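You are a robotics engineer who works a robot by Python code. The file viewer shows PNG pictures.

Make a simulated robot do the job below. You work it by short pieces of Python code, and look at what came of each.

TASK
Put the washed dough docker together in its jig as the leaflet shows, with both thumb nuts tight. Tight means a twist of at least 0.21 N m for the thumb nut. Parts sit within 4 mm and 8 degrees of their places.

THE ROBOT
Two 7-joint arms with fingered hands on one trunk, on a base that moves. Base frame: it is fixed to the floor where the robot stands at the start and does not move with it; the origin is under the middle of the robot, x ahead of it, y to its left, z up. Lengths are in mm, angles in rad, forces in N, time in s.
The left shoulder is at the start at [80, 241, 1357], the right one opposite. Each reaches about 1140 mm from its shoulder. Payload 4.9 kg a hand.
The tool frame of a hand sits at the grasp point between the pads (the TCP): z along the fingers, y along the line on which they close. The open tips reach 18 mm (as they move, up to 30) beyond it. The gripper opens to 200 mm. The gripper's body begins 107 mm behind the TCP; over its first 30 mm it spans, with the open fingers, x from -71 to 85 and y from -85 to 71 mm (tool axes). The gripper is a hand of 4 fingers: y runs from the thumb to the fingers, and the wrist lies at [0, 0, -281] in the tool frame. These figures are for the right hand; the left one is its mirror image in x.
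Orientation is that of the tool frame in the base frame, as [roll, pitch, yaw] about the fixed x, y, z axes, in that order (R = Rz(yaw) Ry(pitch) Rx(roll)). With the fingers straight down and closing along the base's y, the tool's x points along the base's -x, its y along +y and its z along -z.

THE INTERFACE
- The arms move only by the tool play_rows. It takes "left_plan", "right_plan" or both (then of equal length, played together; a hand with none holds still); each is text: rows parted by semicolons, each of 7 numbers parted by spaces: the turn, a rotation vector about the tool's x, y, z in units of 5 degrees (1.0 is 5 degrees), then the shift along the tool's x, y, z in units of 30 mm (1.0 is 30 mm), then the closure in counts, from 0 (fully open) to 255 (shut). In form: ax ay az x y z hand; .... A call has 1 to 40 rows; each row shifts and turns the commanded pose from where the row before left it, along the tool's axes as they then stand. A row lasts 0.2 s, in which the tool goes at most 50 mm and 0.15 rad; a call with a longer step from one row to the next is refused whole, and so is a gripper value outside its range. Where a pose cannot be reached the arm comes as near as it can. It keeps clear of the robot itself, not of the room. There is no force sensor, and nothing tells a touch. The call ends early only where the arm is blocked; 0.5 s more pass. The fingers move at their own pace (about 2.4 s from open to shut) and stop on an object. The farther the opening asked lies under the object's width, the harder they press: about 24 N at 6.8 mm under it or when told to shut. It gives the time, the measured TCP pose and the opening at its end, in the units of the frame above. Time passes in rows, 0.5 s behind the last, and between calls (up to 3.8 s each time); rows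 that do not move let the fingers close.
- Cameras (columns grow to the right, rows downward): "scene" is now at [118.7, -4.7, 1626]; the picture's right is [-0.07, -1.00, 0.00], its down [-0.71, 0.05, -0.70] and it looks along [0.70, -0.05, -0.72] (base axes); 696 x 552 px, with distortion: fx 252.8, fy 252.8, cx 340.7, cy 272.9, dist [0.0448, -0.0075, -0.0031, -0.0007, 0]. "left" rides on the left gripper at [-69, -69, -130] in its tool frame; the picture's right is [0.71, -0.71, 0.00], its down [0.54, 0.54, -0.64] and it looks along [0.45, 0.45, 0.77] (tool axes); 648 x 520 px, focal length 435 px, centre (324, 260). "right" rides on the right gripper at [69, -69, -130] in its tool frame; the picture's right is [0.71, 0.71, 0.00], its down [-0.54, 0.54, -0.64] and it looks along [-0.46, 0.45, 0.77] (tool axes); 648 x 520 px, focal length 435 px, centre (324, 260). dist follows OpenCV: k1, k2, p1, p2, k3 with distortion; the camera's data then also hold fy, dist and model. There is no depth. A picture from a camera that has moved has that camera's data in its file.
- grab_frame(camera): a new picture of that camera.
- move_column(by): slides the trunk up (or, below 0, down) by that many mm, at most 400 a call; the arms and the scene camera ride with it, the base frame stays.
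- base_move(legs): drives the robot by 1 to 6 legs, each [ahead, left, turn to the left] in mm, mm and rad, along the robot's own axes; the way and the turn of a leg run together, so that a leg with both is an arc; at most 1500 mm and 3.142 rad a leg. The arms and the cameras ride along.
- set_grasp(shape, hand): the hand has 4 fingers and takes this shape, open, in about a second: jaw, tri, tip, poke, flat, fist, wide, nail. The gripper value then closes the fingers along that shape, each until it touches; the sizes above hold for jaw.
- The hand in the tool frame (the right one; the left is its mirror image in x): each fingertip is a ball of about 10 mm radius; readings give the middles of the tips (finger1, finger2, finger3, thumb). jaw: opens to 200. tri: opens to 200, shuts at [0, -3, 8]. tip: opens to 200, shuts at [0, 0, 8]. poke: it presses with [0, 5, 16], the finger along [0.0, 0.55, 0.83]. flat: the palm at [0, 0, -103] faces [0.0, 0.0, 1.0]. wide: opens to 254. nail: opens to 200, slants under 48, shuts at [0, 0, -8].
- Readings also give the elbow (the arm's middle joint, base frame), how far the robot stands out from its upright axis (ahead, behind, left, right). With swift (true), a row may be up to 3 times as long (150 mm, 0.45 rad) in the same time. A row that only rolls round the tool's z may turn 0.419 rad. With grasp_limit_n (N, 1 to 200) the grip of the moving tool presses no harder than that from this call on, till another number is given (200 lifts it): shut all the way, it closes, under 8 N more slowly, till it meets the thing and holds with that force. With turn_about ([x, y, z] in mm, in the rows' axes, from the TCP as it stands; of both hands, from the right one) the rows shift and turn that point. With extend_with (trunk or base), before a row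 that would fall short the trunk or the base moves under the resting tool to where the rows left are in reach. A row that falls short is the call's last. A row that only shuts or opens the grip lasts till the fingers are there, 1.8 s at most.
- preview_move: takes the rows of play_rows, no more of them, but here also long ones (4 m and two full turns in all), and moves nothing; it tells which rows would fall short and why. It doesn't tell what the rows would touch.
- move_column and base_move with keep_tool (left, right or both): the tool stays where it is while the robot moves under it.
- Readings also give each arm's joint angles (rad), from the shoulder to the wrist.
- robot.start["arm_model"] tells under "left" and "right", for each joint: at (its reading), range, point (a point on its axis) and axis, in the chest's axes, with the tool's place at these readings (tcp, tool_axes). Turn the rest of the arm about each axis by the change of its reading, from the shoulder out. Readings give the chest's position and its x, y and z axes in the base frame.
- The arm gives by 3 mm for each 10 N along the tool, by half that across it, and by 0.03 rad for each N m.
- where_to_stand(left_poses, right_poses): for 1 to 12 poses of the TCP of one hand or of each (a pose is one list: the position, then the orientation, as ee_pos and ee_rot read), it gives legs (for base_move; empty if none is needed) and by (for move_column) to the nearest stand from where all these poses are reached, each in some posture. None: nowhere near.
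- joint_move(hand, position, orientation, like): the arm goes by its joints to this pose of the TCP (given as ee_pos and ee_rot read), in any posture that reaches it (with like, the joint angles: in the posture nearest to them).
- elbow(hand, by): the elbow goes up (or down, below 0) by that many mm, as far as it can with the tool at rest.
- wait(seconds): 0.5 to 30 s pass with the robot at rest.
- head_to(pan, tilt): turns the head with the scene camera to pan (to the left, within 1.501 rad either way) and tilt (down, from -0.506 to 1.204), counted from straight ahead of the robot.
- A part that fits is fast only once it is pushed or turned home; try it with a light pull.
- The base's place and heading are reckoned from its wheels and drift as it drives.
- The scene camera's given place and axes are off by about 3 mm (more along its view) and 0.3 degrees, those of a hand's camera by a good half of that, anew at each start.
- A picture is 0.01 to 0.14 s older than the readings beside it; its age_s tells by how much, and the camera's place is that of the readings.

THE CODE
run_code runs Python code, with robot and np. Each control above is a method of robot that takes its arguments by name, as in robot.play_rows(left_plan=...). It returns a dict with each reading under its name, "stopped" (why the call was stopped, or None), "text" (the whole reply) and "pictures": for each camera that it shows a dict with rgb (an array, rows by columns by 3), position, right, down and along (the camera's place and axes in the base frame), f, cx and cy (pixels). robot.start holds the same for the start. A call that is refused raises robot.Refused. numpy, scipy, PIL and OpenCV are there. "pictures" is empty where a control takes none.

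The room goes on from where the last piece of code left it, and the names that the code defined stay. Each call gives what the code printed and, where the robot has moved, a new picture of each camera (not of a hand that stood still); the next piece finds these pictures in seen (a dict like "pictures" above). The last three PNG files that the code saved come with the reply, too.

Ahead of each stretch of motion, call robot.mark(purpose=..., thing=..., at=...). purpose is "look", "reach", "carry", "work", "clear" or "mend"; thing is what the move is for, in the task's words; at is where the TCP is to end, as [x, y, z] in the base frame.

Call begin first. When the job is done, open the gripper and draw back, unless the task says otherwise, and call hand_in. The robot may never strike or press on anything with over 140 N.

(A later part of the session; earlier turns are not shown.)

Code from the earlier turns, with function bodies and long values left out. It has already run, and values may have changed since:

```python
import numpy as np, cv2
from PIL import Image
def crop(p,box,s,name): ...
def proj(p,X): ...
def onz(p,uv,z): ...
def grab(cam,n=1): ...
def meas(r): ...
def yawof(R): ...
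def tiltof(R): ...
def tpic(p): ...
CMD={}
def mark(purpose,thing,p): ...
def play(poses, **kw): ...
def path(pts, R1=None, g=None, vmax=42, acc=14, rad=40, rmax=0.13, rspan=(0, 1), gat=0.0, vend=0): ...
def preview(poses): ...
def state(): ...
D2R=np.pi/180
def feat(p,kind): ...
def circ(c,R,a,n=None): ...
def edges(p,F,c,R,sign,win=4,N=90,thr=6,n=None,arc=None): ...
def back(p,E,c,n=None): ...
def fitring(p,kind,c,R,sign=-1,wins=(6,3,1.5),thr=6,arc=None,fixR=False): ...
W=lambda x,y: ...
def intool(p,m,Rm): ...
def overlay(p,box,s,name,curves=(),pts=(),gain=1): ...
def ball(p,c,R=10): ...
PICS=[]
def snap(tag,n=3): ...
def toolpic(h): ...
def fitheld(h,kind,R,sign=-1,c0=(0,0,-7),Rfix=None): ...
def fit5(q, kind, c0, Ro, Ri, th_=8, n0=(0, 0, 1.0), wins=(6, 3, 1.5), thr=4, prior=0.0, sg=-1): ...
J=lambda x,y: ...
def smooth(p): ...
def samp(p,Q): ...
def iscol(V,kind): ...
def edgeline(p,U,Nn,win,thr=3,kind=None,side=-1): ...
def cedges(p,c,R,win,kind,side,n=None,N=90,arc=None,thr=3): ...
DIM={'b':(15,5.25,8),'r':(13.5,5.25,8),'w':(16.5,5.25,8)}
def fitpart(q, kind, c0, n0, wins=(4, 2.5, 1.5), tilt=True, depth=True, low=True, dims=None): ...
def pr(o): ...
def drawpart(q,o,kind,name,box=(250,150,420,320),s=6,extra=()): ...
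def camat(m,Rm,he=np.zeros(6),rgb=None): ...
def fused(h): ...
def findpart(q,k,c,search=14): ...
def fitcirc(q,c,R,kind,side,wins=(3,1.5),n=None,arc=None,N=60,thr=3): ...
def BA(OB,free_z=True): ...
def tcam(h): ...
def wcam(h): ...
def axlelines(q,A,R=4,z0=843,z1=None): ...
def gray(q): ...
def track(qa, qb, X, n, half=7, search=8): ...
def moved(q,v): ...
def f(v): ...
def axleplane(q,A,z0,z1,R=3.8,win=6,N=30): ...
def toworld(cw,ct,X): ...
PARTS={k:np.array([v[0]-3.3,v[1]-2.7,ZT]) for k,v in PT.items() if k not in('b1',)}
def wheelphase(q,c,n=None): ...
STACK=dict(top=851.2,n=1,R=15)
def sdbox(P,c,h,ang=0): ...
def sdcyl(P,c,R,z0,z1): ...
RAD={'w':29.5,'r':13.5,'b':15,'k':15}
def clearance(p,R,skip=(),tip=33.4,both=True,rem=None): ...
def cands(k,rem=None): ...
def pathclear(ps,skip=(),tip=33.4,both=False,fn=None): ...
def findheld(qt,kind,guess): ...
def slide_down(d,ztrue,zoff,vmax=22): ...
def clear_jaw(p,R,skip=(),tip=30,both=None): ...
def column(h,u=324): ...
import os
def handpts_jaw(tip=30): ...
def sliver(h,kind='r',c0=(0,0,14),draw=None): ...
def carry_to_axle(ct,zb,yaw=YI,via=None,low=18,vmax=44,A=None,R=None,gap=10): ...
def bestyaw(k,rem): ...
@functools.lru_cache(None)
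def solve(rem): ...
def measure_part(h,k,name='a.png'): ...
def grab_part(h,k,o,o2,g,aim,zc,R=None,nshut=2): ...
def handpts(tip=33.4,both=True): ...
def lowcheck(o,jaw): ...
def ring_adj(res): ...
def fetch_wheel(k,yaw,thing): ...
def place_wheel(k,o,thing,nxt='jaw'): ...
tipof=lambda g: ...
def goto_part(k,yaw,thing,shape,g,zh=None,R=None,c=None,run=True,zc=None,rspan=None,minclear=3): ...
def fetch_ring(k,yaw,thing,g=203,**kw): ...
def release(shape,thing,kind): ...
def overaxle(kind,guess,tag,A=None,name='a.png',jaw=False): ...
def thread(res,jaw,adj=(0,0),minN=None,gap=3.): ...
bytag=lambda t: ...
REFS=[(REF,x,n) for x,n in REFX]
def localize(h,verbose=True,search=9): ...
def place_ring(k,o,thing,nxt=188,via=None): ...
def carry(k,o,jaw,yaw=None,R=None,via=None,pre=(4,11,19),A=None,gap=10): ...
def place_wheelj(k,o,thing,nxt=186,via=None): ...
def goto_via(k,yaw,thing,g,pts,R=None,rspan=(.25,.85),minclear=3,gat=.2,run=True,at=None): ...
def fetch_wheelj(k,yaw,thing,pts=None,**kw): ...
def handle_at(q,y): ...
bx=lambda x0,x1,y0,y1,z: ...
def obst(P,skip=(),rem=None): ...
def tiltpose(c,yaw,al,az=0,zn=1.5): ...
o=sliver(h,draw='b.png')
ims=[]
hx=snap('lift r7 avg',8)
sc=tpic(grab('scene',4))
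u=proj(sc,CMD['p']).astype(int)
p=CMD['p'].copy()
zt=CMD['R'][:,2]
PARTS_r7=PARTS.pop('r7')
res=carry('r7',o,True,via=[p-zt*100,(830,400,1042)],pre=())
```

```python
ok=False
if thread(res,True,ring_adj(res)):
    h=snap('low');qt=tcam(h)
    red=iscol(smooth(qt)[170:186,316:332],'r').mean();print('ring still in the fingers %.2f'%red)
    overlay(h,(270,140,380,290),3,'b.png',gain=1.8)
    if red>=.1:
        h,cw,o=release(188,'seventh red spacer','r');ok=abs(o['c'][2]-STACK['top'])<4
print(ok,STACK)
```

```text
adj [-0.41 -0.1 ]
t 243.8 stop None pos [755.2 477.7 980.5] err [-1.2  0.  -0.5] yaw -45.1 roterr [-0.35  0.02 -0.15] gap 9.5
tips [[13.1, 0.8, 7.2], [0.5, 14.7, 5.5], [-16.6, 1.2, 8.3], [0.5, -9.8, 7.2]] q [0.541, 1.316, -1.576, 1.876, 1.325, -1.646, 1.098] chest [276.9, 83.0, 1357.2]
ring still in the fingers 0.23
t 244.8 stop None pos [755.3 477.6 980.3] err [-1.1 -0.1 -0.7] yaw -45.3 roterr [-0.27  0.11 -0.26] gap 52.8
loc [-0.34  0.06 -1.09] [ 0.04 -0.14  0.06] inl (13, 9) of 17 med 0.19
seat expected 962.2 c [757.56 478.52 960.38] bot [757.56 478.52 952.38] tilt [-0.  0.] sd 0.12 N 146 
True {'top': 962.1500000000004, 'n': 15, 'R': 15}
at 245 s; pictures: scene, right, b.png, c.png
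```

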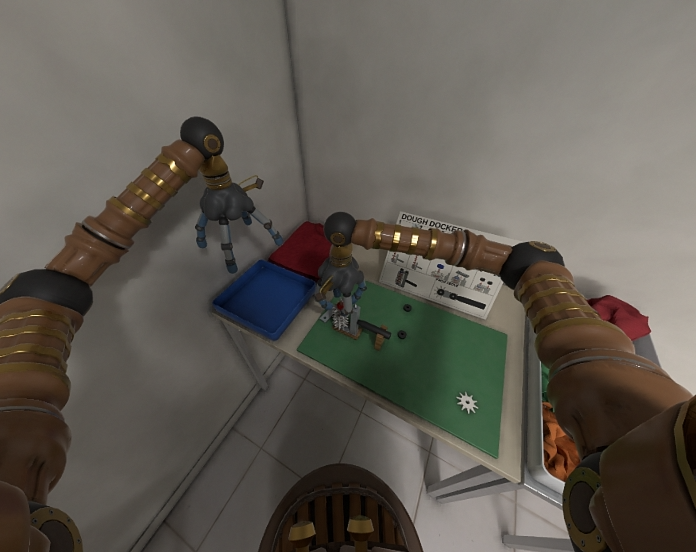

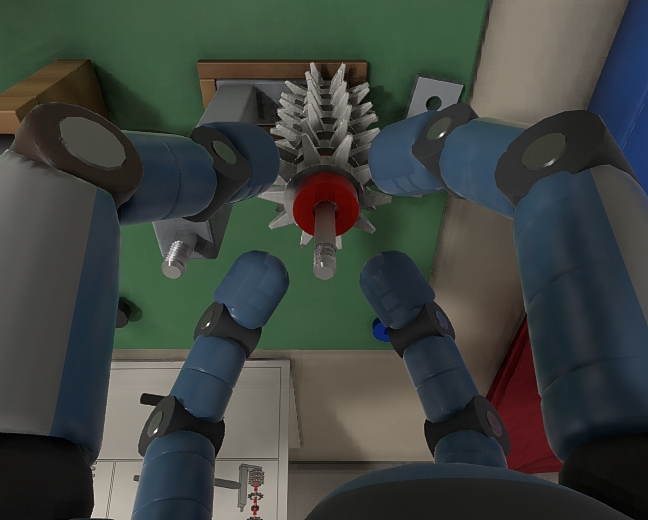

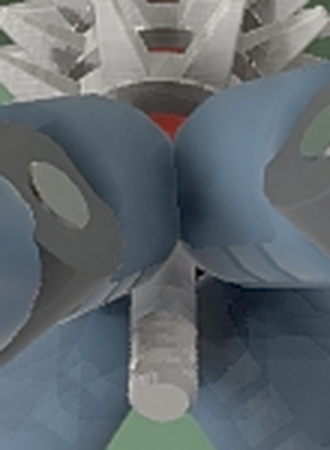

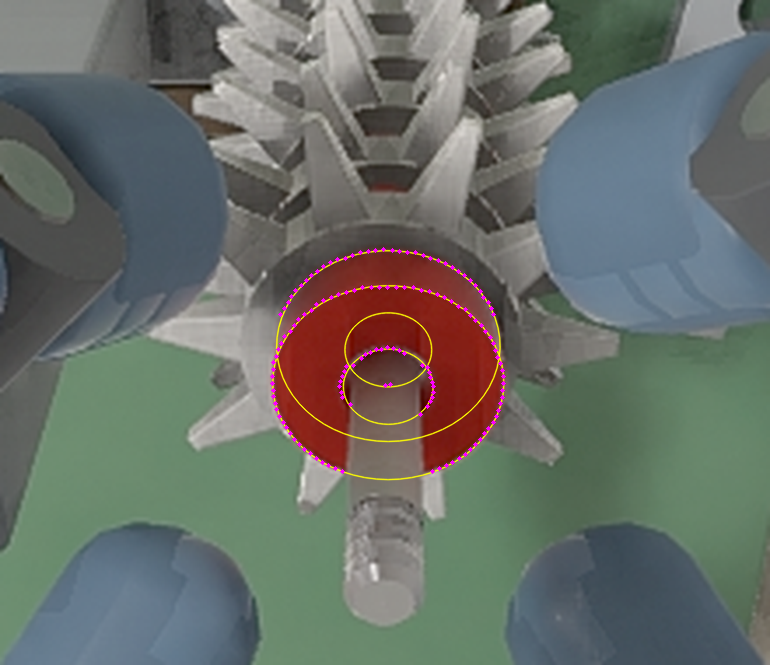

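```python
p=CMD['p'];c=PARTS['w1']
o=fetch_wheelj('w1',-46.7,'eighth star wheel',pts=[(p[0],p[1],1056),(745,345,1042),(c[0]+30,c[1]+45,905),(c[0],c[1],878)])
print(o is not None)
```

```text
16 clear (9.4, 'post', 0) every row is in reach
t 249.0 stop None pos [703.6  35.7 876.1] err [ 0.1 -1.  -1.9] yaw -46.9 roterr [-0.1   0.19 -0.17] gap 52.8
tips [[36.2, 0.2, 7.6], [-0.3, 35.9, 8.2], [-35.6, 0.4, 8.0], [0.1, -36.0, 7.7]] q [1.716, 1.37, -2.129, 2.492, 1.0, -1.415, 0.681] chest [274.0, 81.7, 1355.7]
w1 c [702.44  38.42 843.2 ] bot [702.44  38.42 835.2 ] tilt [0. 0.] sd 0.12 N 133 | depth-fit [701.9  38.4 844.1] plan [703.5  36.7 843.2] (np.float64(16.15850700790603), np.float64(0.5782541488067723)) 16.28997211174361
target [702.1  38.4 855.1]
t 251.1 stop None pos [701.1  37.3 856.2] err [-1.  -1.   1.1] yaw -46.9 roterr [-0.1   0.19 -0.17] gap 38.5
tips [[29.9, -0.3, 9.2], [-0.8, 28.1, 8.2], [-29.5, -0.5, 7.7], [-0.5, -28.7, 8.1]] q [1.712, 1.342, -2.176, 2.464, 0.949, -1.4, 0.681] chest [274.0, 81.7, 1355.7]
c [ 1.09 -1.54 10.75] bot [ 0.93 -1.38 18.74] tilt [-1.2  1.2] sd 0.11 N 132
tip radii [29.9  28.11 29.5  28.7 ]
True
at 251 s; pictures: scene, right, a.png, b.png
```

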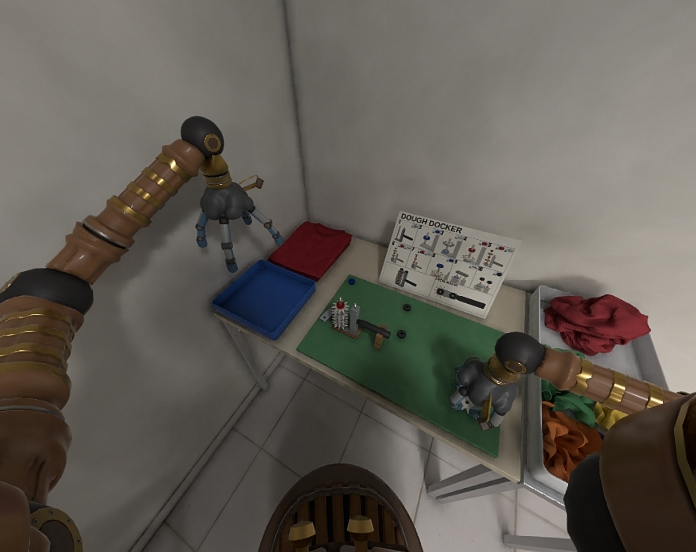

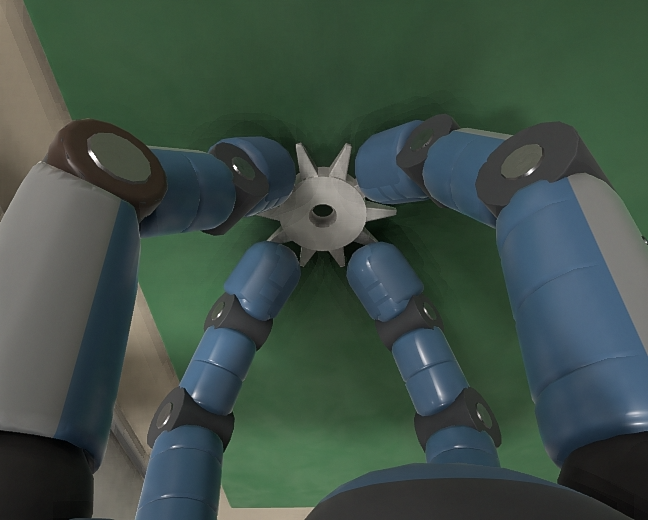

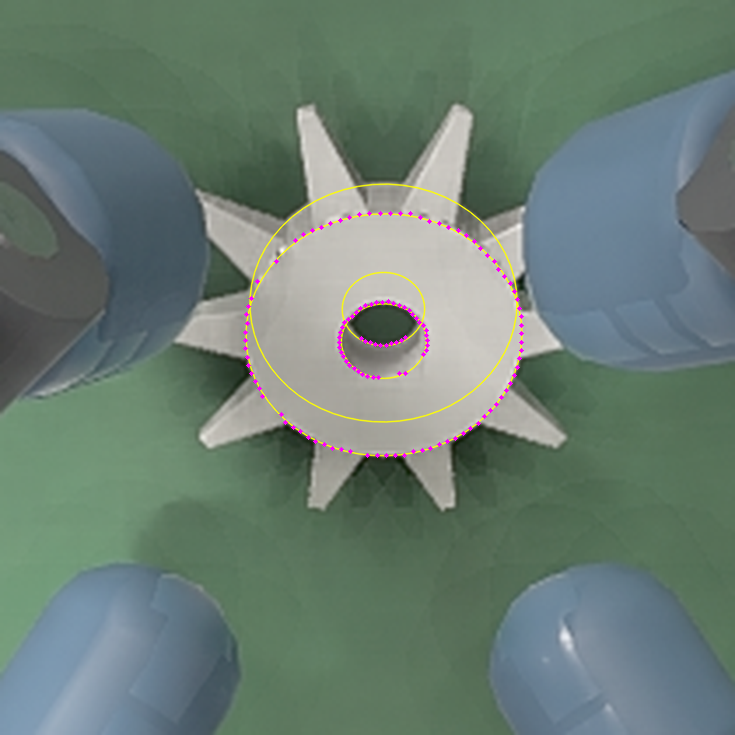

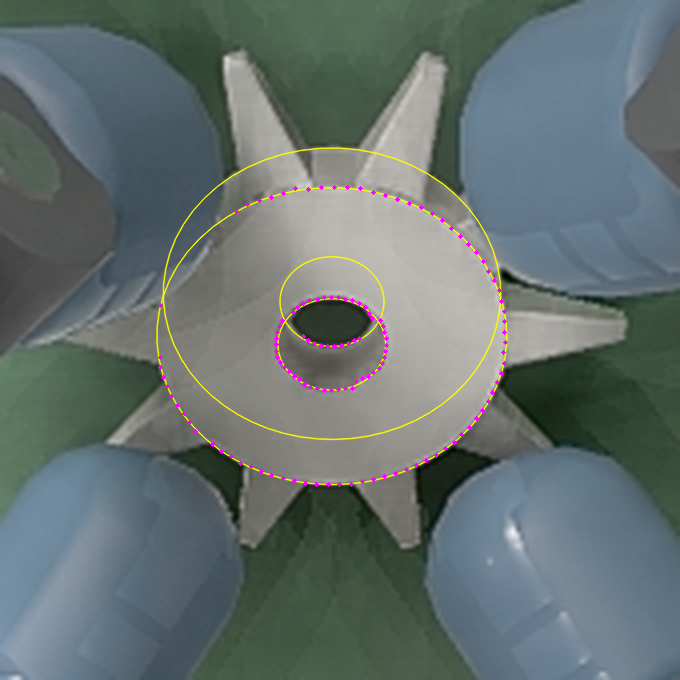

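```python
p=CMD['p']
ok=place_wheelj('w1',o,'eighth star wheel',nxt=188,via=[(p[0]+30,p[1]+40,915),(735,310,1042)])
print(ok,STACK)
```

```text
18 (26.1, 'stud', array([ 749.,  410., 1042.])) every row is in reach
t 255.8 stop None pos [ 756.3  474.4 1026.6] err [-1.9 -2.6 -1.5] yaw -45.2 roterr [-0.15 -0.02 -0.21] gap 38.5
loc [-0.36 -0.28 -1.25] [ 0.12 -0.06  0.1 ] inl (22, 11) of 24 med 0.12
c [ 0.6  -1.02 11.53] bot [ 0.37 -0.91 19.53] tilt [-1.7  0.8] sd 0.14 N 132
true-cmd [-1.1 -1.  -2.3] axle-bot [ 0.77  2.55 -8.35] axle-mid [  0.89   2.51 -12.35]
t 257.6 stop None pos [759.  478.  983.4] err [-0.1 -1.6 -2.3] yaw -45.2 roterr [-0.15 -0.02 -0.21] gap 38.3
tips [[29.9, -0.3, 9.2], [-0.8, 28.1, 8.2], [-27.8, 0.5, 8.2], [-0.5, -28.7, 8.1]] q [0.539, 1.351, -1.593, 1.869, 1.349, -1.614, 1.096] chest [275.8, 82.9, 1357.1]
low c [ 1.33 -1.83 10.86] bot [ 0.9  -1.59 18.84] tilt [-3.   1.7] sd 0.15 N 62
t 258.5 stop None pos [759.  478.2 983.5] err [-0.1 -1.3 -2.2] yaw -45.2 roterr [-0.15 -0.02 -0.21] gap 53.5
loc [ 0.27  0.64 -1.57] [ 0.07 -0.13  0.09] inl (13, 8) of 17 med 0.11
seat expected 970.1 c [757.29 478.52 969.16] bot [757.29 478.52 961.16] tilt [-0.  0.] sd 0.13 N 84 phase 14.3
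True {'top': 970.1000000000005, 'n': 16, 'R': 15}
at 259 s; pictures: scene, right, a.png, c.png
```

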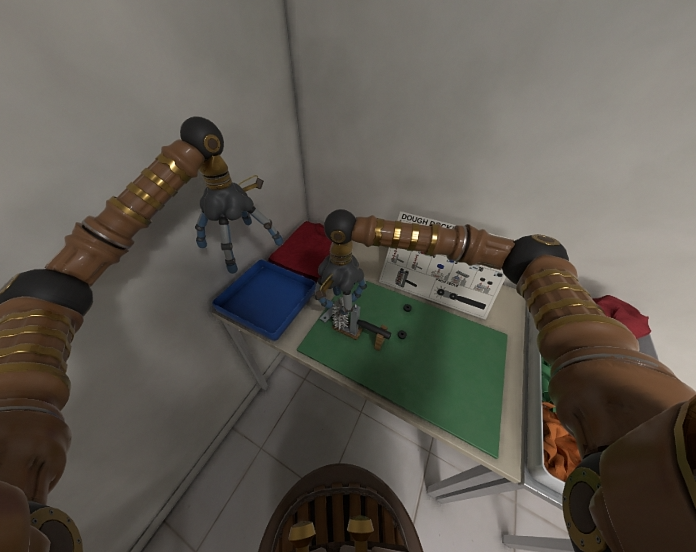

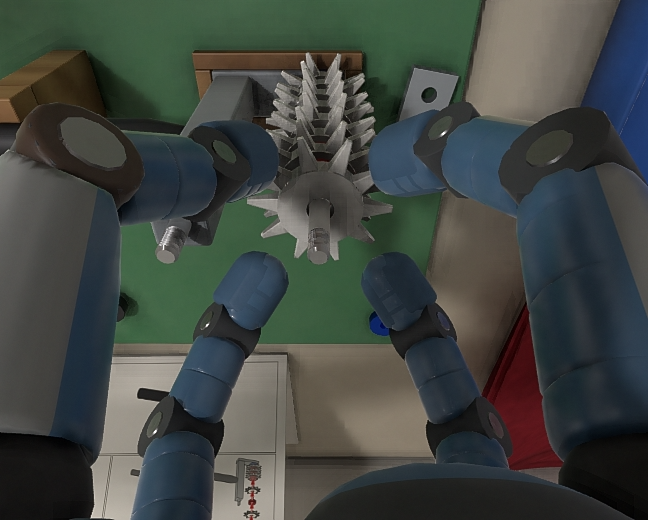

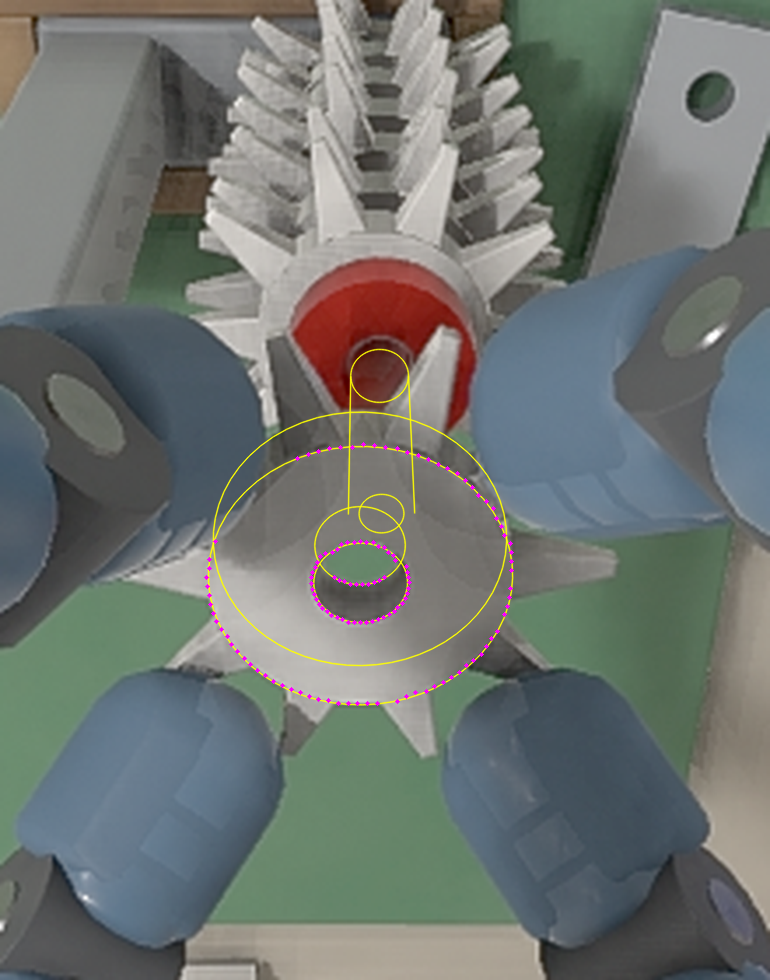

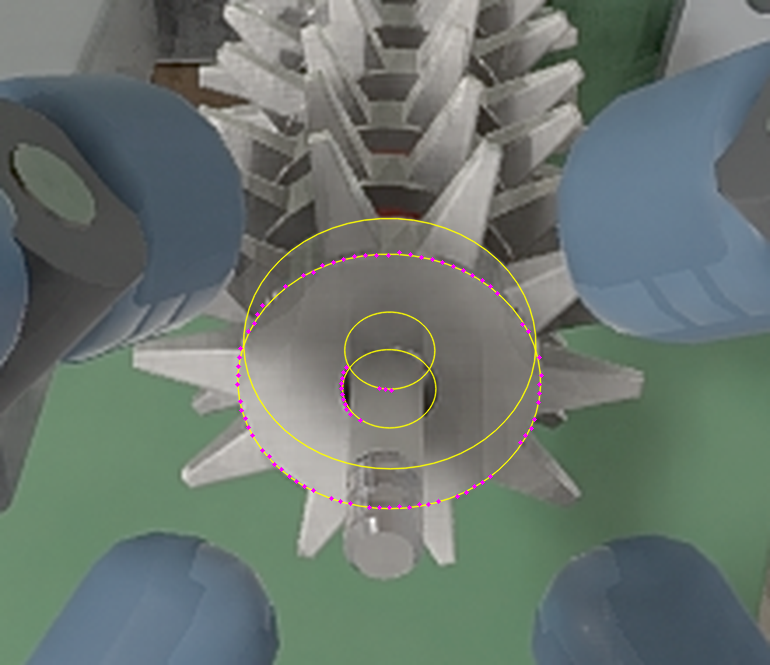

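```python
o=fetch_ring('b2',-45,'second blue washer',g=200)
print(o is not None)
```

```text
12 clear (9.8, 'post', 0) every row is in reach
t 261.3 stop None pos [969.8 535.8 885.3] err [ 2.1 -1.6 -2.7] yaw -45.2 roterr [-0.23  0.06 -0.21] gap 41.9
tips [[32.0, 0.4, 8.2], [0.1, 30.7, 7.3], [-31.4, -0.2, 8.6], [-0.3, -30.9, 7.8]] q [0.354, 1.297, -1.576, 1.091, 1.325, -1.44, 0.525] chest [276.2, 82.2, 1355.6]
b2 c [967.36 536.18 843.16] bot [967.37 536.18 835.16] tilt [0. 0.] sd 0.10 N 178 | depth-fit [967.  536.2 843.8] plan [967.8 537.4 843.2] None None
target [966.5 536.5 855.2]
t 263.8 stop None pos [966.  537.4 855.1] err [-0.4  0.9 -0.1] yaw -45.2 roterr [-0.15 -0.02 -0.21] gap 20.2
tips [[17.9, -0.9, 7.8], [-0.2, 20.4, 8.4], [-20.6, 0.0, 8.5], [0.1, -17.5, 7.1]] q [0.342, 1.255, -1.581, 1.061, 1.295, -1.407, 0.513] chest [275.7, 82.5, 1355.6]
fingers centre [-1.35  1.45] n 10 11 v 178.5 251.8
c [-1.23  0.67 11.08] bot [-1.23  0.67 19.08] tilt [0. 0.] sd 0.10 N 21
tip radii [17.92 20.4  20.6  17.5 ]
True
at 264 s; pictures: scene, right, a.png, b.png
```

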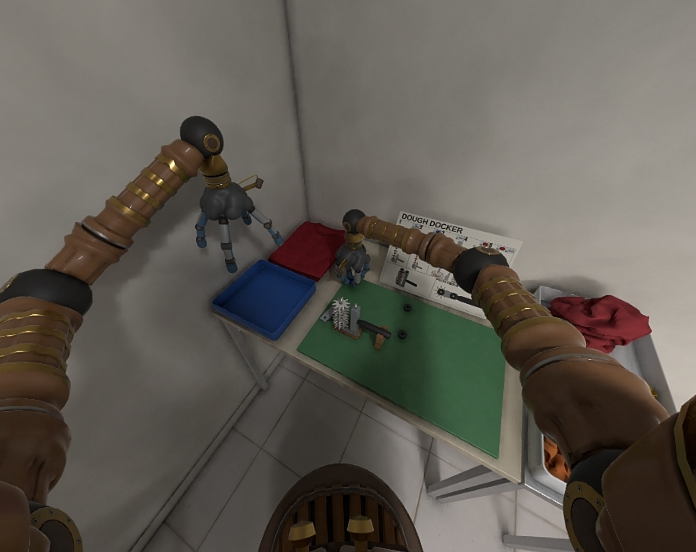

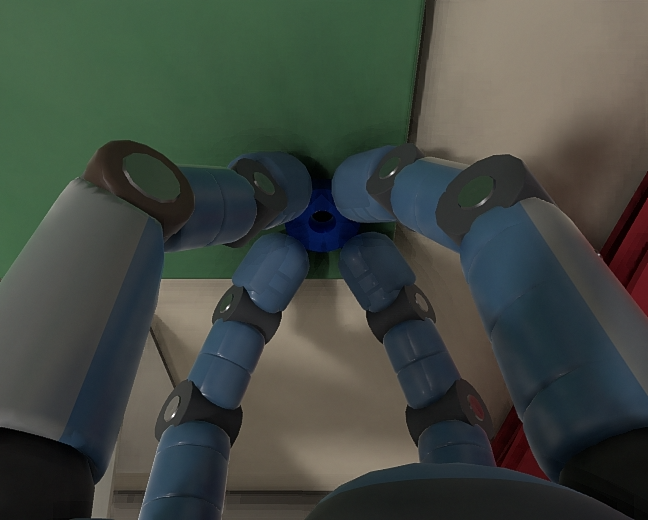

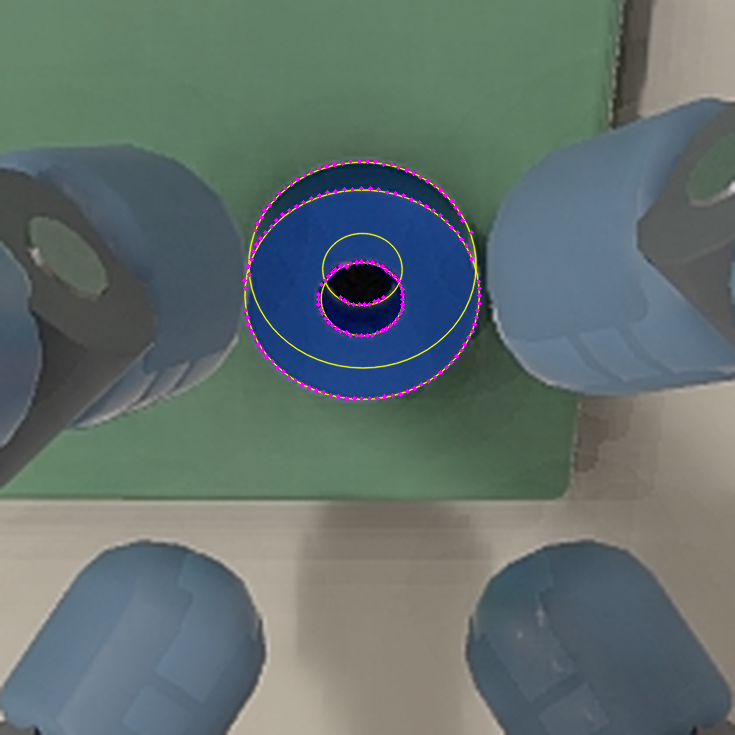

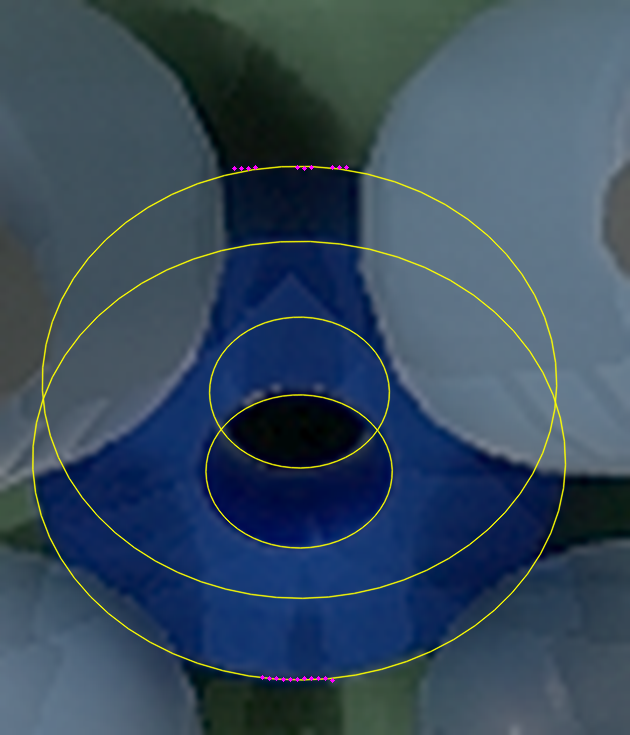

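```python
mark('carry','second blue washer',(757,478,STACK['top']+24))
p=CMD['p']
res=carry('b2',o,True,via=[(p[0]-15,p[1]-5,950),(860,505,1040)])
if res:
    o2=fitpart(tcam(res[0]),'b',res[1]['c'],(0,0,1.),wins=(3,2,1.3));print(pr(o2));drawpart(tcam(res[0]),o2,'b','b.png',box=(280,155,370,260),s=7)
```

```text
14 (32.2, 'stud', array([ 755.,  477., 1028.])) every row is in reach
t 267.0 stop None pos [ 754.9  476.1 1026.5] err [-0.1 -1.  -2. ] yaw -45.2 roterr [-0.15 -0.02 -0.21] gap 17.8
fingers centre [-1.25  1.15] n 16 9 v 172.2 245.2
loc [-1.5  -0.65 -2.1 ] [ 0.16 -0.24  0.11] inl (25, 11) of 29 med 0.10
c [-0.59  0.3  14.5 ] bot [-0.59  0.3  22.5 ] tilt [0. 0.] sd 0.05 N 25
true-cmd [-1.2 -0.6 -2.6] axle-bot [ 2.53  1.9  -5.35] axle-mid [ 2.54  1.9  -9.35]
c [-1.52  0.48 15.94] bot [-1.29  1.08 23.91] tilt [1.6 4.3] sd 0.14 N 38
at 267 s; pictures: scene, right, a.png, b.png
```

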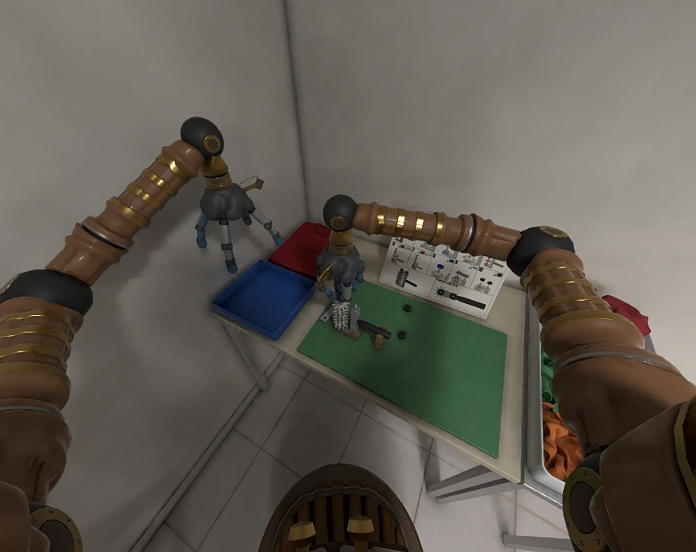

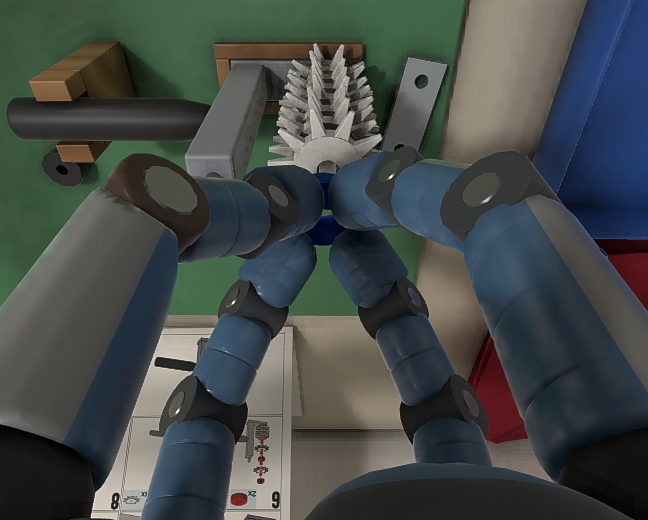

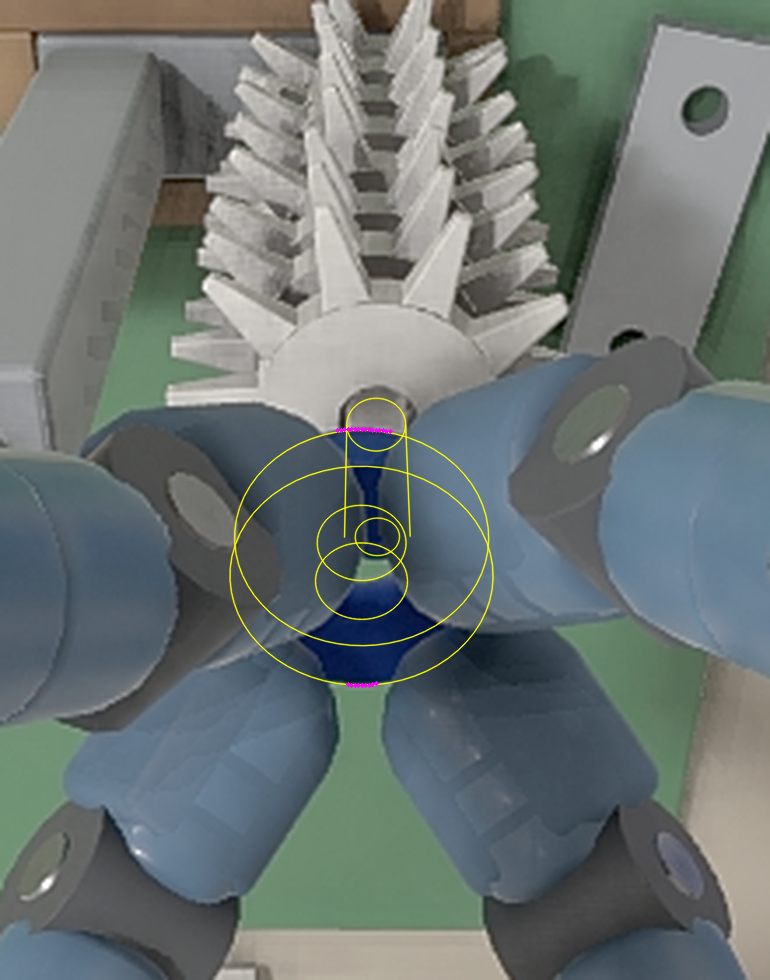

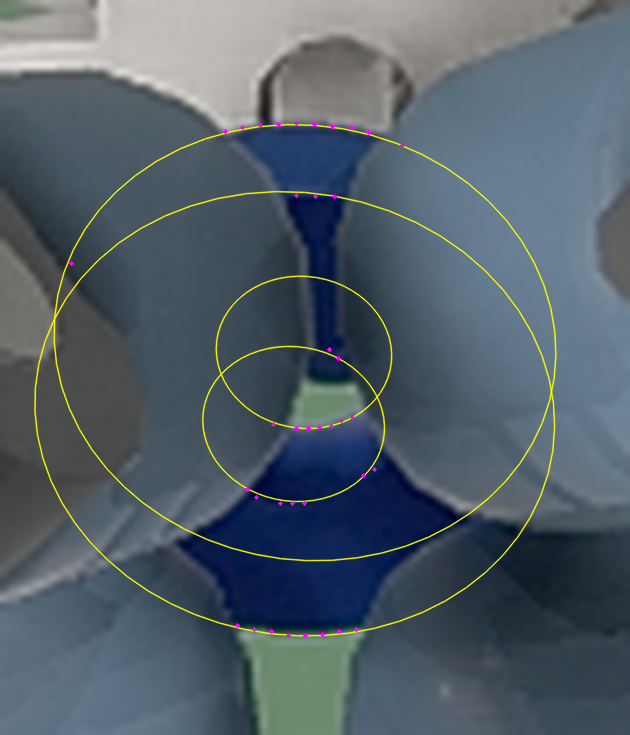

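```python
ok=False
if thread(res,True,ring_adj(res)):
    h=snap('low');qt=tcam(h)
    red=iscol(smooth(qt)[166:186,316:332],'b').mean();print('ring still in the fingers %.2f'%red)
    overlay(h,(270,140,380,290),3,'b.png',gain=1.8)
    if red>=.1:
        h,cw,o=release(188,'second blue washer','b');ok=abs(o['c'][2]-STACK['top'])<4
print(ok,STACK)
```

```text
adj [-0.27 -0.2 ]
t 268.6 stop None pos [757.5 478.4 994.2] err [ 0.2 -0.4 -2.4] yaw -45.2 roterr [-0.15 -0.02 -0.21] gap 17.8
tips [[15.3, -0.5, 6.9], [-0.8, 17.1, 7.1], [-17.8, -1.3, 6.6], [0.0, -14.8, 6.7]] q [0.539, 1.347, -1.569, 1.88, 1.354, -1.641, 1.103] chest [276.7, 84.1, 1358.1]
ring still in the fingers 0.53
t 269.6 stop None pos [757.6 478.4 994.4] err [ 0.3 -0.4 -2.2] yaw -45.2 roterr [-0.15 -0.02 -0.21] gap 53.1
loc [ 0.19  0.4  -1.53] [ 0.06 -0.08  0.03] inl (15, 9) of 18 med 0.11
seat expected 978.1 c [757.41 477.91 976.52] bot [757.41 477.91 968.52] tilt [-0.  0.] sd 0.12 N 144 
True {'top': 978.0500000000005, 'n': 17, 'R': 15}
at 270 s; pictures: scene, right, b.png, c.png
```

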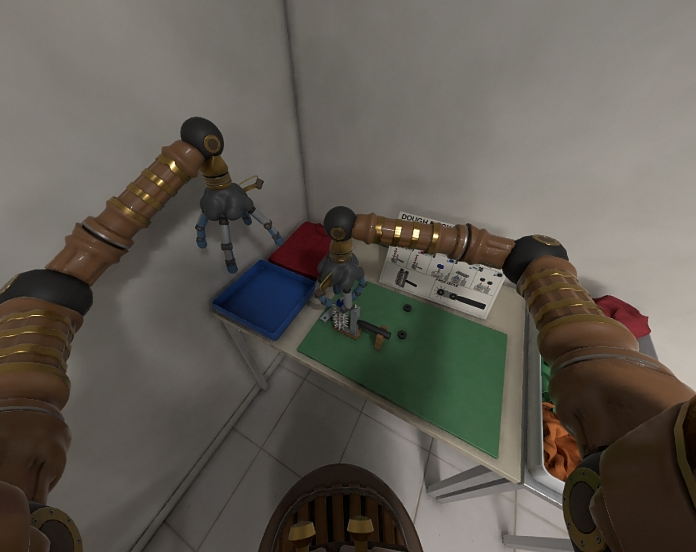

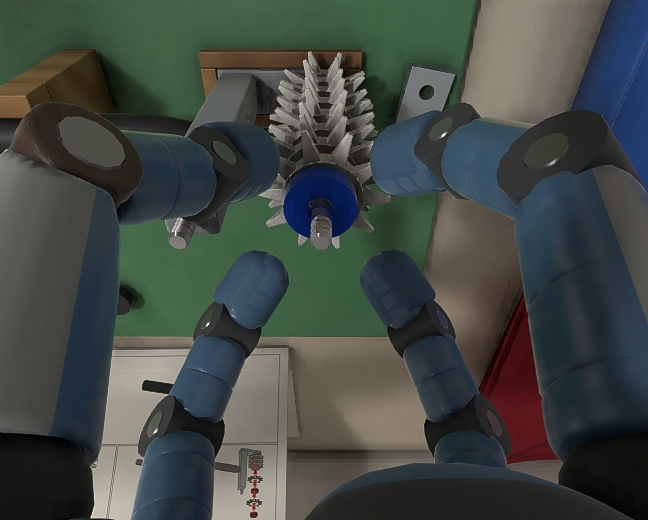

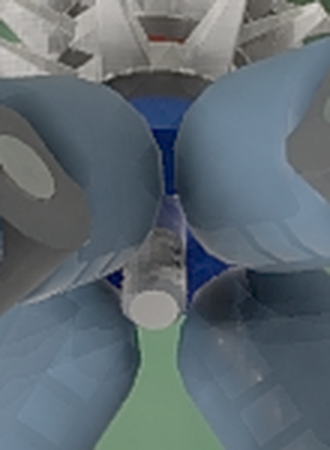

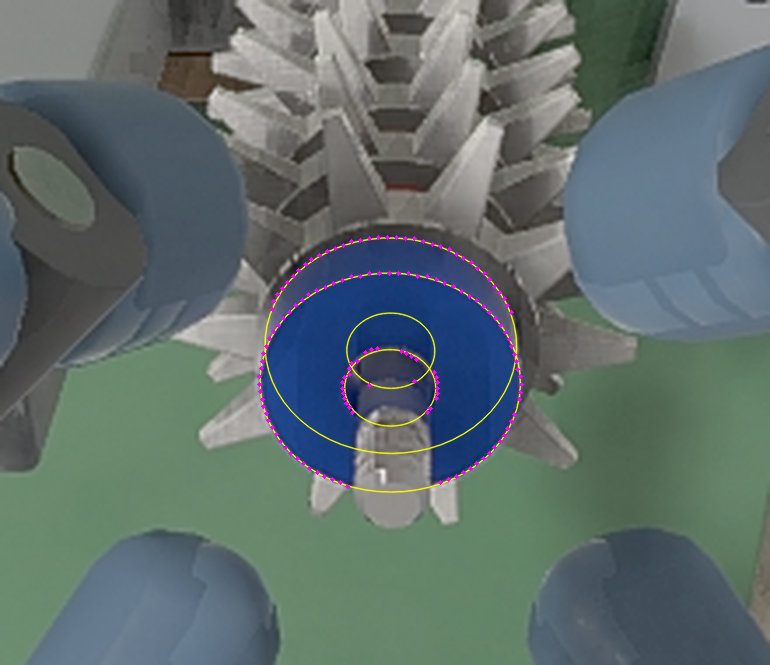

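```python
print([ (i,x['tag']) for i,x in enumerate(PICS)])
print(len(REFS));
for ref,X,n in REFS: print(ref.get('tag'),np.round(X,1),np.round(n,2))
h=bytag('axle r7');cw=localize(h)
overlay(h,(360,30,648,260),4,'a.png',gain=1.6)
h2=PICS[-1]
overlay(h2,(230,440,648,520),3,'b.png',gain=2.2)
```

```text
[(0, 'hov b1'), (1, 'low b1'), (2, 'over b1'), (3, 'down b1'), (4, 'shut b1'), (5, 'lift b1'), (6, 'way axle'), (7, 'over axle'), (8, 'on axle'), (9, 'low on axle'), (10, 'released'), (11, 'hov w7'), (12, 'down w7'), (13, 'shut w7'), (14, 'lift w7'), (15, 'wait w7'), (16, 'axle w7'), (17, 'low w7'), (18, 'rel w7'), (19, 'hov r2'), (20, 'shut r2'), (21, 'lift r2'), (22, 'wait r2'), (23, 'axle r2'), (24, 'on r2'), (25, 'rel first red spacer'), (26, 'hov w8'), (27, 'shut w8'), (28, 'lift w8'), (29, 'axle w8'), (30, 'low'), (31, 'rel second wheel'), (32, 'hov r3'), (33, 'shut r3'), (34, 'axle r3'), (35, 'low'), (36, 'rel second red spacer'), (37, 'hov w3'), (38, 'shut w3'), (39, 'axle w3'), (40, 'low'), (41, 'rel third wheel'), (42, 'nudge0'), (43, 'nudge1'), (44, 'nudge2'), (45, 'nudge3'), (46, 'hov r4'), (47, 'shut r4'), (48, 'axle r4'), (49, 'low'), (50, 'rel third red spacer'), (51, 'hov w5'), (52, 'shut w5'), (53, 'lift w5'), (54, 'axle w5'), (55, 'low'), (56, 'rel fourth wheel'), (57, 'hov r1'), (58, 'shut r1'), (59, 'axle r1'), (60, 'low'), (61, 'rel fourth red spacer'), (62, 'hov w4'), (63, 'shut w4'), (64, 'axle w4'), (65, 'low'), (66, 'rel fifth wheel'), (67, 'hov r5'), (68, 'shut r5'), (69, 'axle r5'), (70, 'low'), (71, 'rel fifth red spacer'), (72, 'hov w6'), (73, 'shut w6'), (74, 'axle w6'), (75, 'low'), (76, 'rel sixth wheel'), (77, 'hov r6'), (78, 'shut r6'), (79, 'axle r6'), (80, 'low'), (81, 'rel sixth red spacer'), (82, 'hov w2'), (83, 'shut w2'), (84, 'axle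 w2'), (85, 'low'), (86, 'rel seventh wheel'), (87, 'hov r7'), (88, 'shut r7'), (89, 'lift r7'), (90, 'lift r7 avg'), (91, 'axle r7'), (92, 'low'), (93, 'rel seventh red spacer'), (94, 'hov w1'), (95, 'shut w1'), (96, 'axle w1'), (97, 'low'), (98, 'rel eighth star wheel'), (99, 'hov b2'), (100, 'shut b2'), (101, 'axle b2'), (102, 'low'), (103, 'rel second blue washer')]
49
None [1051.9  334.7  860.8] [-0.9   0.    0.44]
None [1058.3  334.4  870.4] [-0.9   0.    0.44]
None [1047.6  351.9  854. ] [-0.9   0.    0.44]
None [1054.5  291.   863.7] [-0.9   0.    0.44]
None [1048.7  375.5  857. ] [-0.9   0.    0.44]
None [1067.4  351.2  888.1] [-0.9   0.    0.44]
None [1103.9  323.8  951.3] [-0.9   0.    0.44]
None [1041.4  371.3  842. ] [-0.9   0.    0.44]
None [1095.8  332.3  937.5] [-0.9   0.    0.44]
None [1064.8  375.5  884.8] [-0.9   0.    0.44]
None [1104.8  415.4  956.5] [-0.9   0.    0.44]
None [1073.2  338.1  899.9] [-0.9   0.    0.44]
None [1095.5  414.7  940.1] [-0.9   0.    0.44]
None [1088.6  313.5  922.9] [-0.9   0.    0.44]
None [1072.6  351.1  897.8] [-0.9   0.    0.44]
None [1039.1  339.5  838.7] [-0.9   0.    0.44]
None [1089.4  295.4  925.5] [-0.9   0.    0.44]
None [1071.8  370.7  896.6] [-0.9   0.    0.44]
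None [1097.3  317.3  939.8] [-0.9   0.    0.44]
None [1100.6  399.8  948.7] [-0.9   0.    0.44]
None [733.4 403.3 839.2] [0. 0. 1.]
None [780.3 502.2 841.2] [0. 0. 1.]
None [743.4 492.8 842. ] [0. 0. 1.]
None [743.4 412.7 840.9] [0. 0. 1.]
None [756.6 544.6 843.3] [0. 0. 1.]
None [808.6 535.7 842.8] [0. 0. 1.]
None [740.9 533.6 843.2] [0. 0. 1.]
None [823.8 547.2 843.3] [0. 0. 1.]
None [937.3 293.2 850. ] [0. 0. 1.]
None [1009.6  568.3  832.8] [0. 0. 1.]
None [1052.3  335.5  861.3] [ 0.87  0.02 -0.49]
None [1119.4  426.2  982.6] [ 0.87  0.02 -0.49]
None [1057.6  335.5  870.6] [ 0.87  0.02 -0.49]
None [1115.   428.9  974.9] [ 0.87  0.02 -0.49]
None [1114.   408.7  972.4] [ 0.87  0.02 -0.49]
None [1107.3  413.1  960.7] [ 0.87  0.02 -0.49]
None [1101.8  412.5  951.1] [ 0.87  0.02 -0.49]
None [1094.8  416.9  938.9] [ 0.87  0.02 -0.49]
None [1094.5  406.6  937.9] [ 0.87  0.02 -0.49]
None [1080.1  401.8  912.5] [ 0.87  0.02 -0.49]
None [1039.1  338.4  838.2] [ 0.87  0.02 -0.49]
None [1057.6  407.9  873.3] [ 0.87  0.02 -0.49]
None [734.1 403.2 839.4] [0. 0. 1.]
None [733.7 502.3 840.7] [0. 0. 1.]
None [742.9 402.8 840.3] [0. 0. 1.]
None [744.2 318.7 915.4] [0. 0. 1.]
None [732.8 339.1 840.6] [0. 0. 1.]
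None [741.5 533.4 843. ] [0. 0. 1.]
None [746.3 560.8 842.4] [0. 0. 1.]
loc [-1.2   0.07 -1.38] [ 0.1  -0.15  0.08] inl (26, 11) of 31 med 0.16
at 270 s; pictures: a.png, b.png
```

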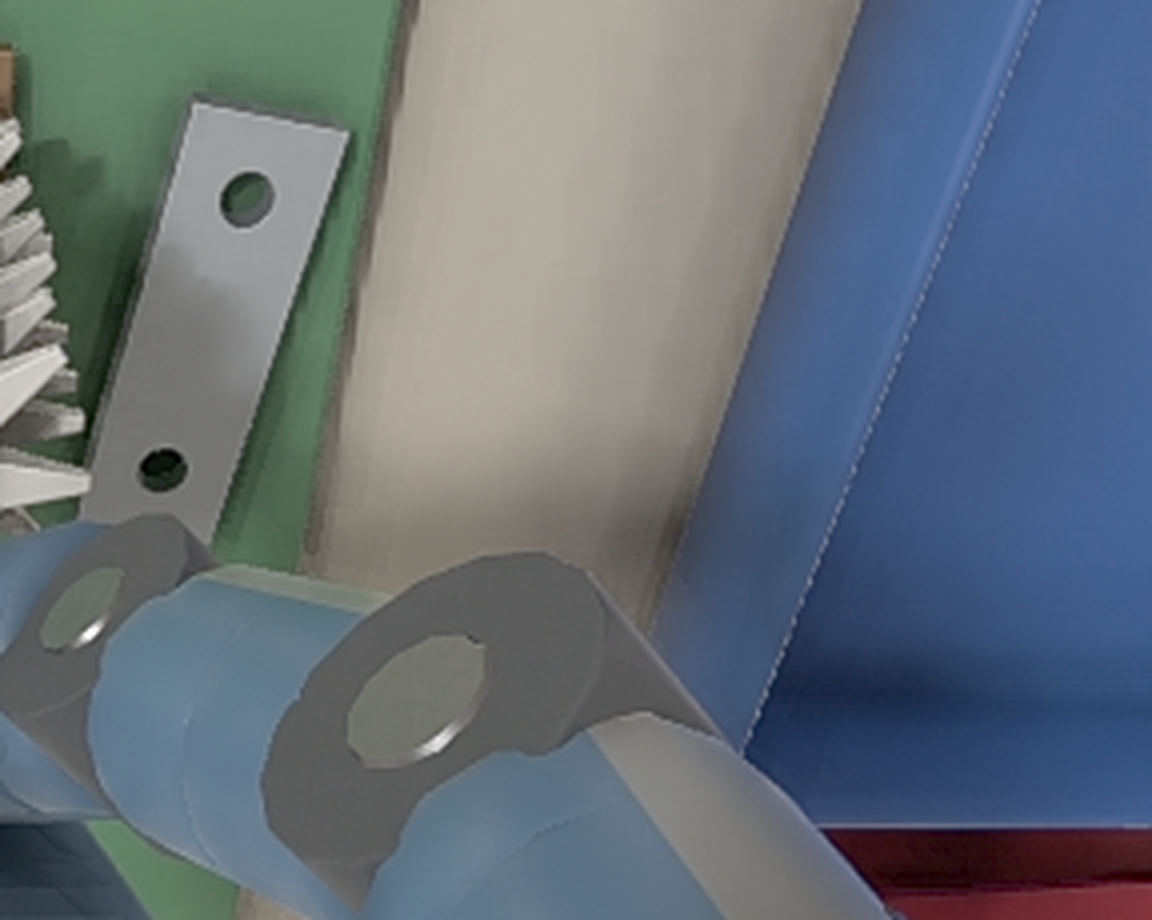

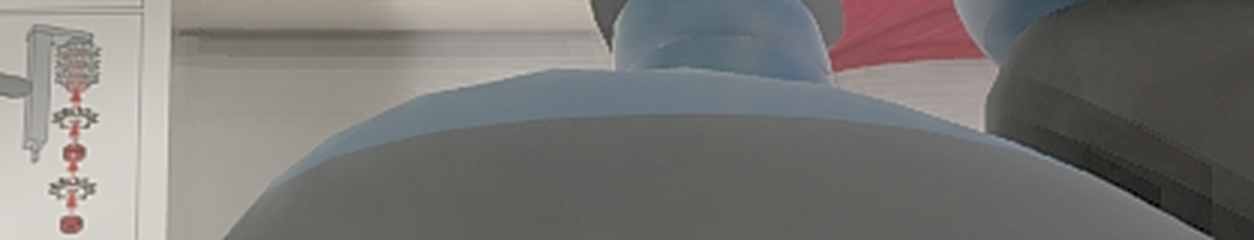

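```python
f=lambda x,y:np.array([360+x/4-.5,30+y/4-.5])
for nm,pt,z in [('tray foot',(861,0),832),('tray foot',(652,635),832),('mat edge',(400,0),835),('mat edge',(302,560),835),('plate c',(194,101),843.2),('plate c',(349,132),843.2),('plate side',(80,510),843.2),('plate side',(212,540),843.2)]:
    print(nm,onz(cw,f(*pt),z).round(1))
for z in (850,860,870,880): print(z,'rim',onz(cw,f(1040,0),z).round(1),onz(cw,f(745,750),z).round(1),'outer',onz(cw,f(1005,0),z).round(1))
# which pictures see the plate from near
c=(PARTS['pA']+PARTS['pB'])/2
for i,x in enumerate(PICS):
    q=wcam(x);u=proj(q,c);d=c-q['position']
    if 20<u[0]<630 and 20<u[1]<500 and d@q['along']>0 and np.linalg.norm(d)<300: print(i,x['tag'],u.round(),np.linalg.norm(d).round(),q['position'].round())
print(np.linalg.norm(PARTS['pA']-PARTS['pB']))
```

```text
tray foot [727.1 646.5 832. ]
tray foot [850.9 647.3 832. ]
mat edge [726.5 567.4 835. ]
mat edge [831.5 568.1 835. ]
plate c [740.3 533.2 843.2]
plate c [745.2 560.5 843.2]
plate side [816.1 520.1 843.2]
plate side [822.6 547.1 843.2]
850 rim [723.2 665.9 850. ] [868.5 666.1 850. ] outer [723.2 660.3 850. ]
860 rim [721.1 659.8 860. ] [861.7 660.  860. ] outer [721.1 654.3 860. ]
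870 rim [718.9 653.7 870. ] [854.8 653.9 870. ] outer [718.9 648.4 870. ]
880 rim [716.8 647.6 880. ] [848.  647.8 880. ] outer [716.8 642.5 880. ]
8 on axle [432. 125.] 297.0 [ 661.  489. 1109.]
9 low on axle [452. 167.] 247.0 [ 661.  489. 1053.]
10 released [452. 167.] 247.0 [ 661.  489. 1053.]
17 low w7 [462. 181.] 260.0 [ 649.  482. 1059.]
18 rel w7 [462. 181.] 261.0 [ 649.  482. 1059.]
25 rel first red spacer [436. 184.] 252.0 [ 659.  478. 1054.]
30 low [449. 167.] 249.0 [ 661.  490. 1055.]
31 rel second wheel [450. 167.] 249.0 [ 661.  490. 1055.]
35 low [438. 186.] 254.0 [ 658.  476. 1055.]
36 rel second red spacer [439. 187.] 254.0 [ 658.  476. 1055.]
40 low [452. 170.] 250.0 [ 659.  490. 1055.]
41 rel third wheel [452. 169.] 250.0 [ 660.  490. 1055.]
42 nudge0 [442. 202.] 238.0 [ 658.  479. 1037.]
43 nudge1 [437. 213.] 242.0 [ 659.  465. 1038.]
44 nudge2 [437. 213.] 242.0 [ 659.  465. 1038.]
45 nudge3 [436. 216.] 241.0 [ 660.  465. 1037.]
49 low [440. 184.] 253.0 [ 658.  476. 1055.]
50 rel third red spacer [441. 185.] 253.0 [ 658.  476. 1055.]
52 shut w5 [502. 400.] 285.0 [562. 428. 985.]
53 lift w5 [493. 372.] 295.0 [ 562.  428. 1004.]
55 low [439. 186.] 253.0 [ 658.  477. 1054.]
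56 rel fourth wheel [439. 186.] 253.0 [ 657.  477. 1054.]
60 low [435. 175.] 258.0 [ 661.  478. 1062.]
61 rel fourth red spacer [435. 175.] 258.0 [ 661.  478. 1062.]
65 low [436. 173.] 264.0 [ 659.  476. 1067.]
66 rel fifth wheel [436. 173.] 264.0 [ 659.  476. 1068.]
70 low [431. 162.] 270.0 [ 662.  478. 1076.]
71 rel fifth red spacer [431. 161.] 270.0 [ 662.  478. 1076.]
75 low [424. 159.] 275.0 [ 661.  480. 1082.]
76 rel sixth wheel [424. 159.] 275.0 [ 661.  480. 1082.]
80 low [425. 155.] 286.0 [ 658.  477. 1093.]
81 rel sixth red spacer [425. 155.] 286.0 [ 658.  477. 1094.]
85 low [424. 146.] 289.0 [ 662.  478. 1099.]
86 rel seventh wheel [424. 146.] 289.0 [ 662.  478. 1099.]
52.06920875143006
at 270 s; pictures: none, as the robot has not moved
```

```python
pl=tpic(grab('left',4));ps_=tpic(grab('scene',8))
overlay(pl,(0,0,648,520),1.5,'a.png',gain=1.6)
overlay(ps_,(160,110,400,350),5,'b.png',gain=1.8)
overlay(PICS[10],(390,90,520,240),7,'c.png',gain=1.6)
```

```text
at 270 s; pictures: a.png, b.png, c.png
```

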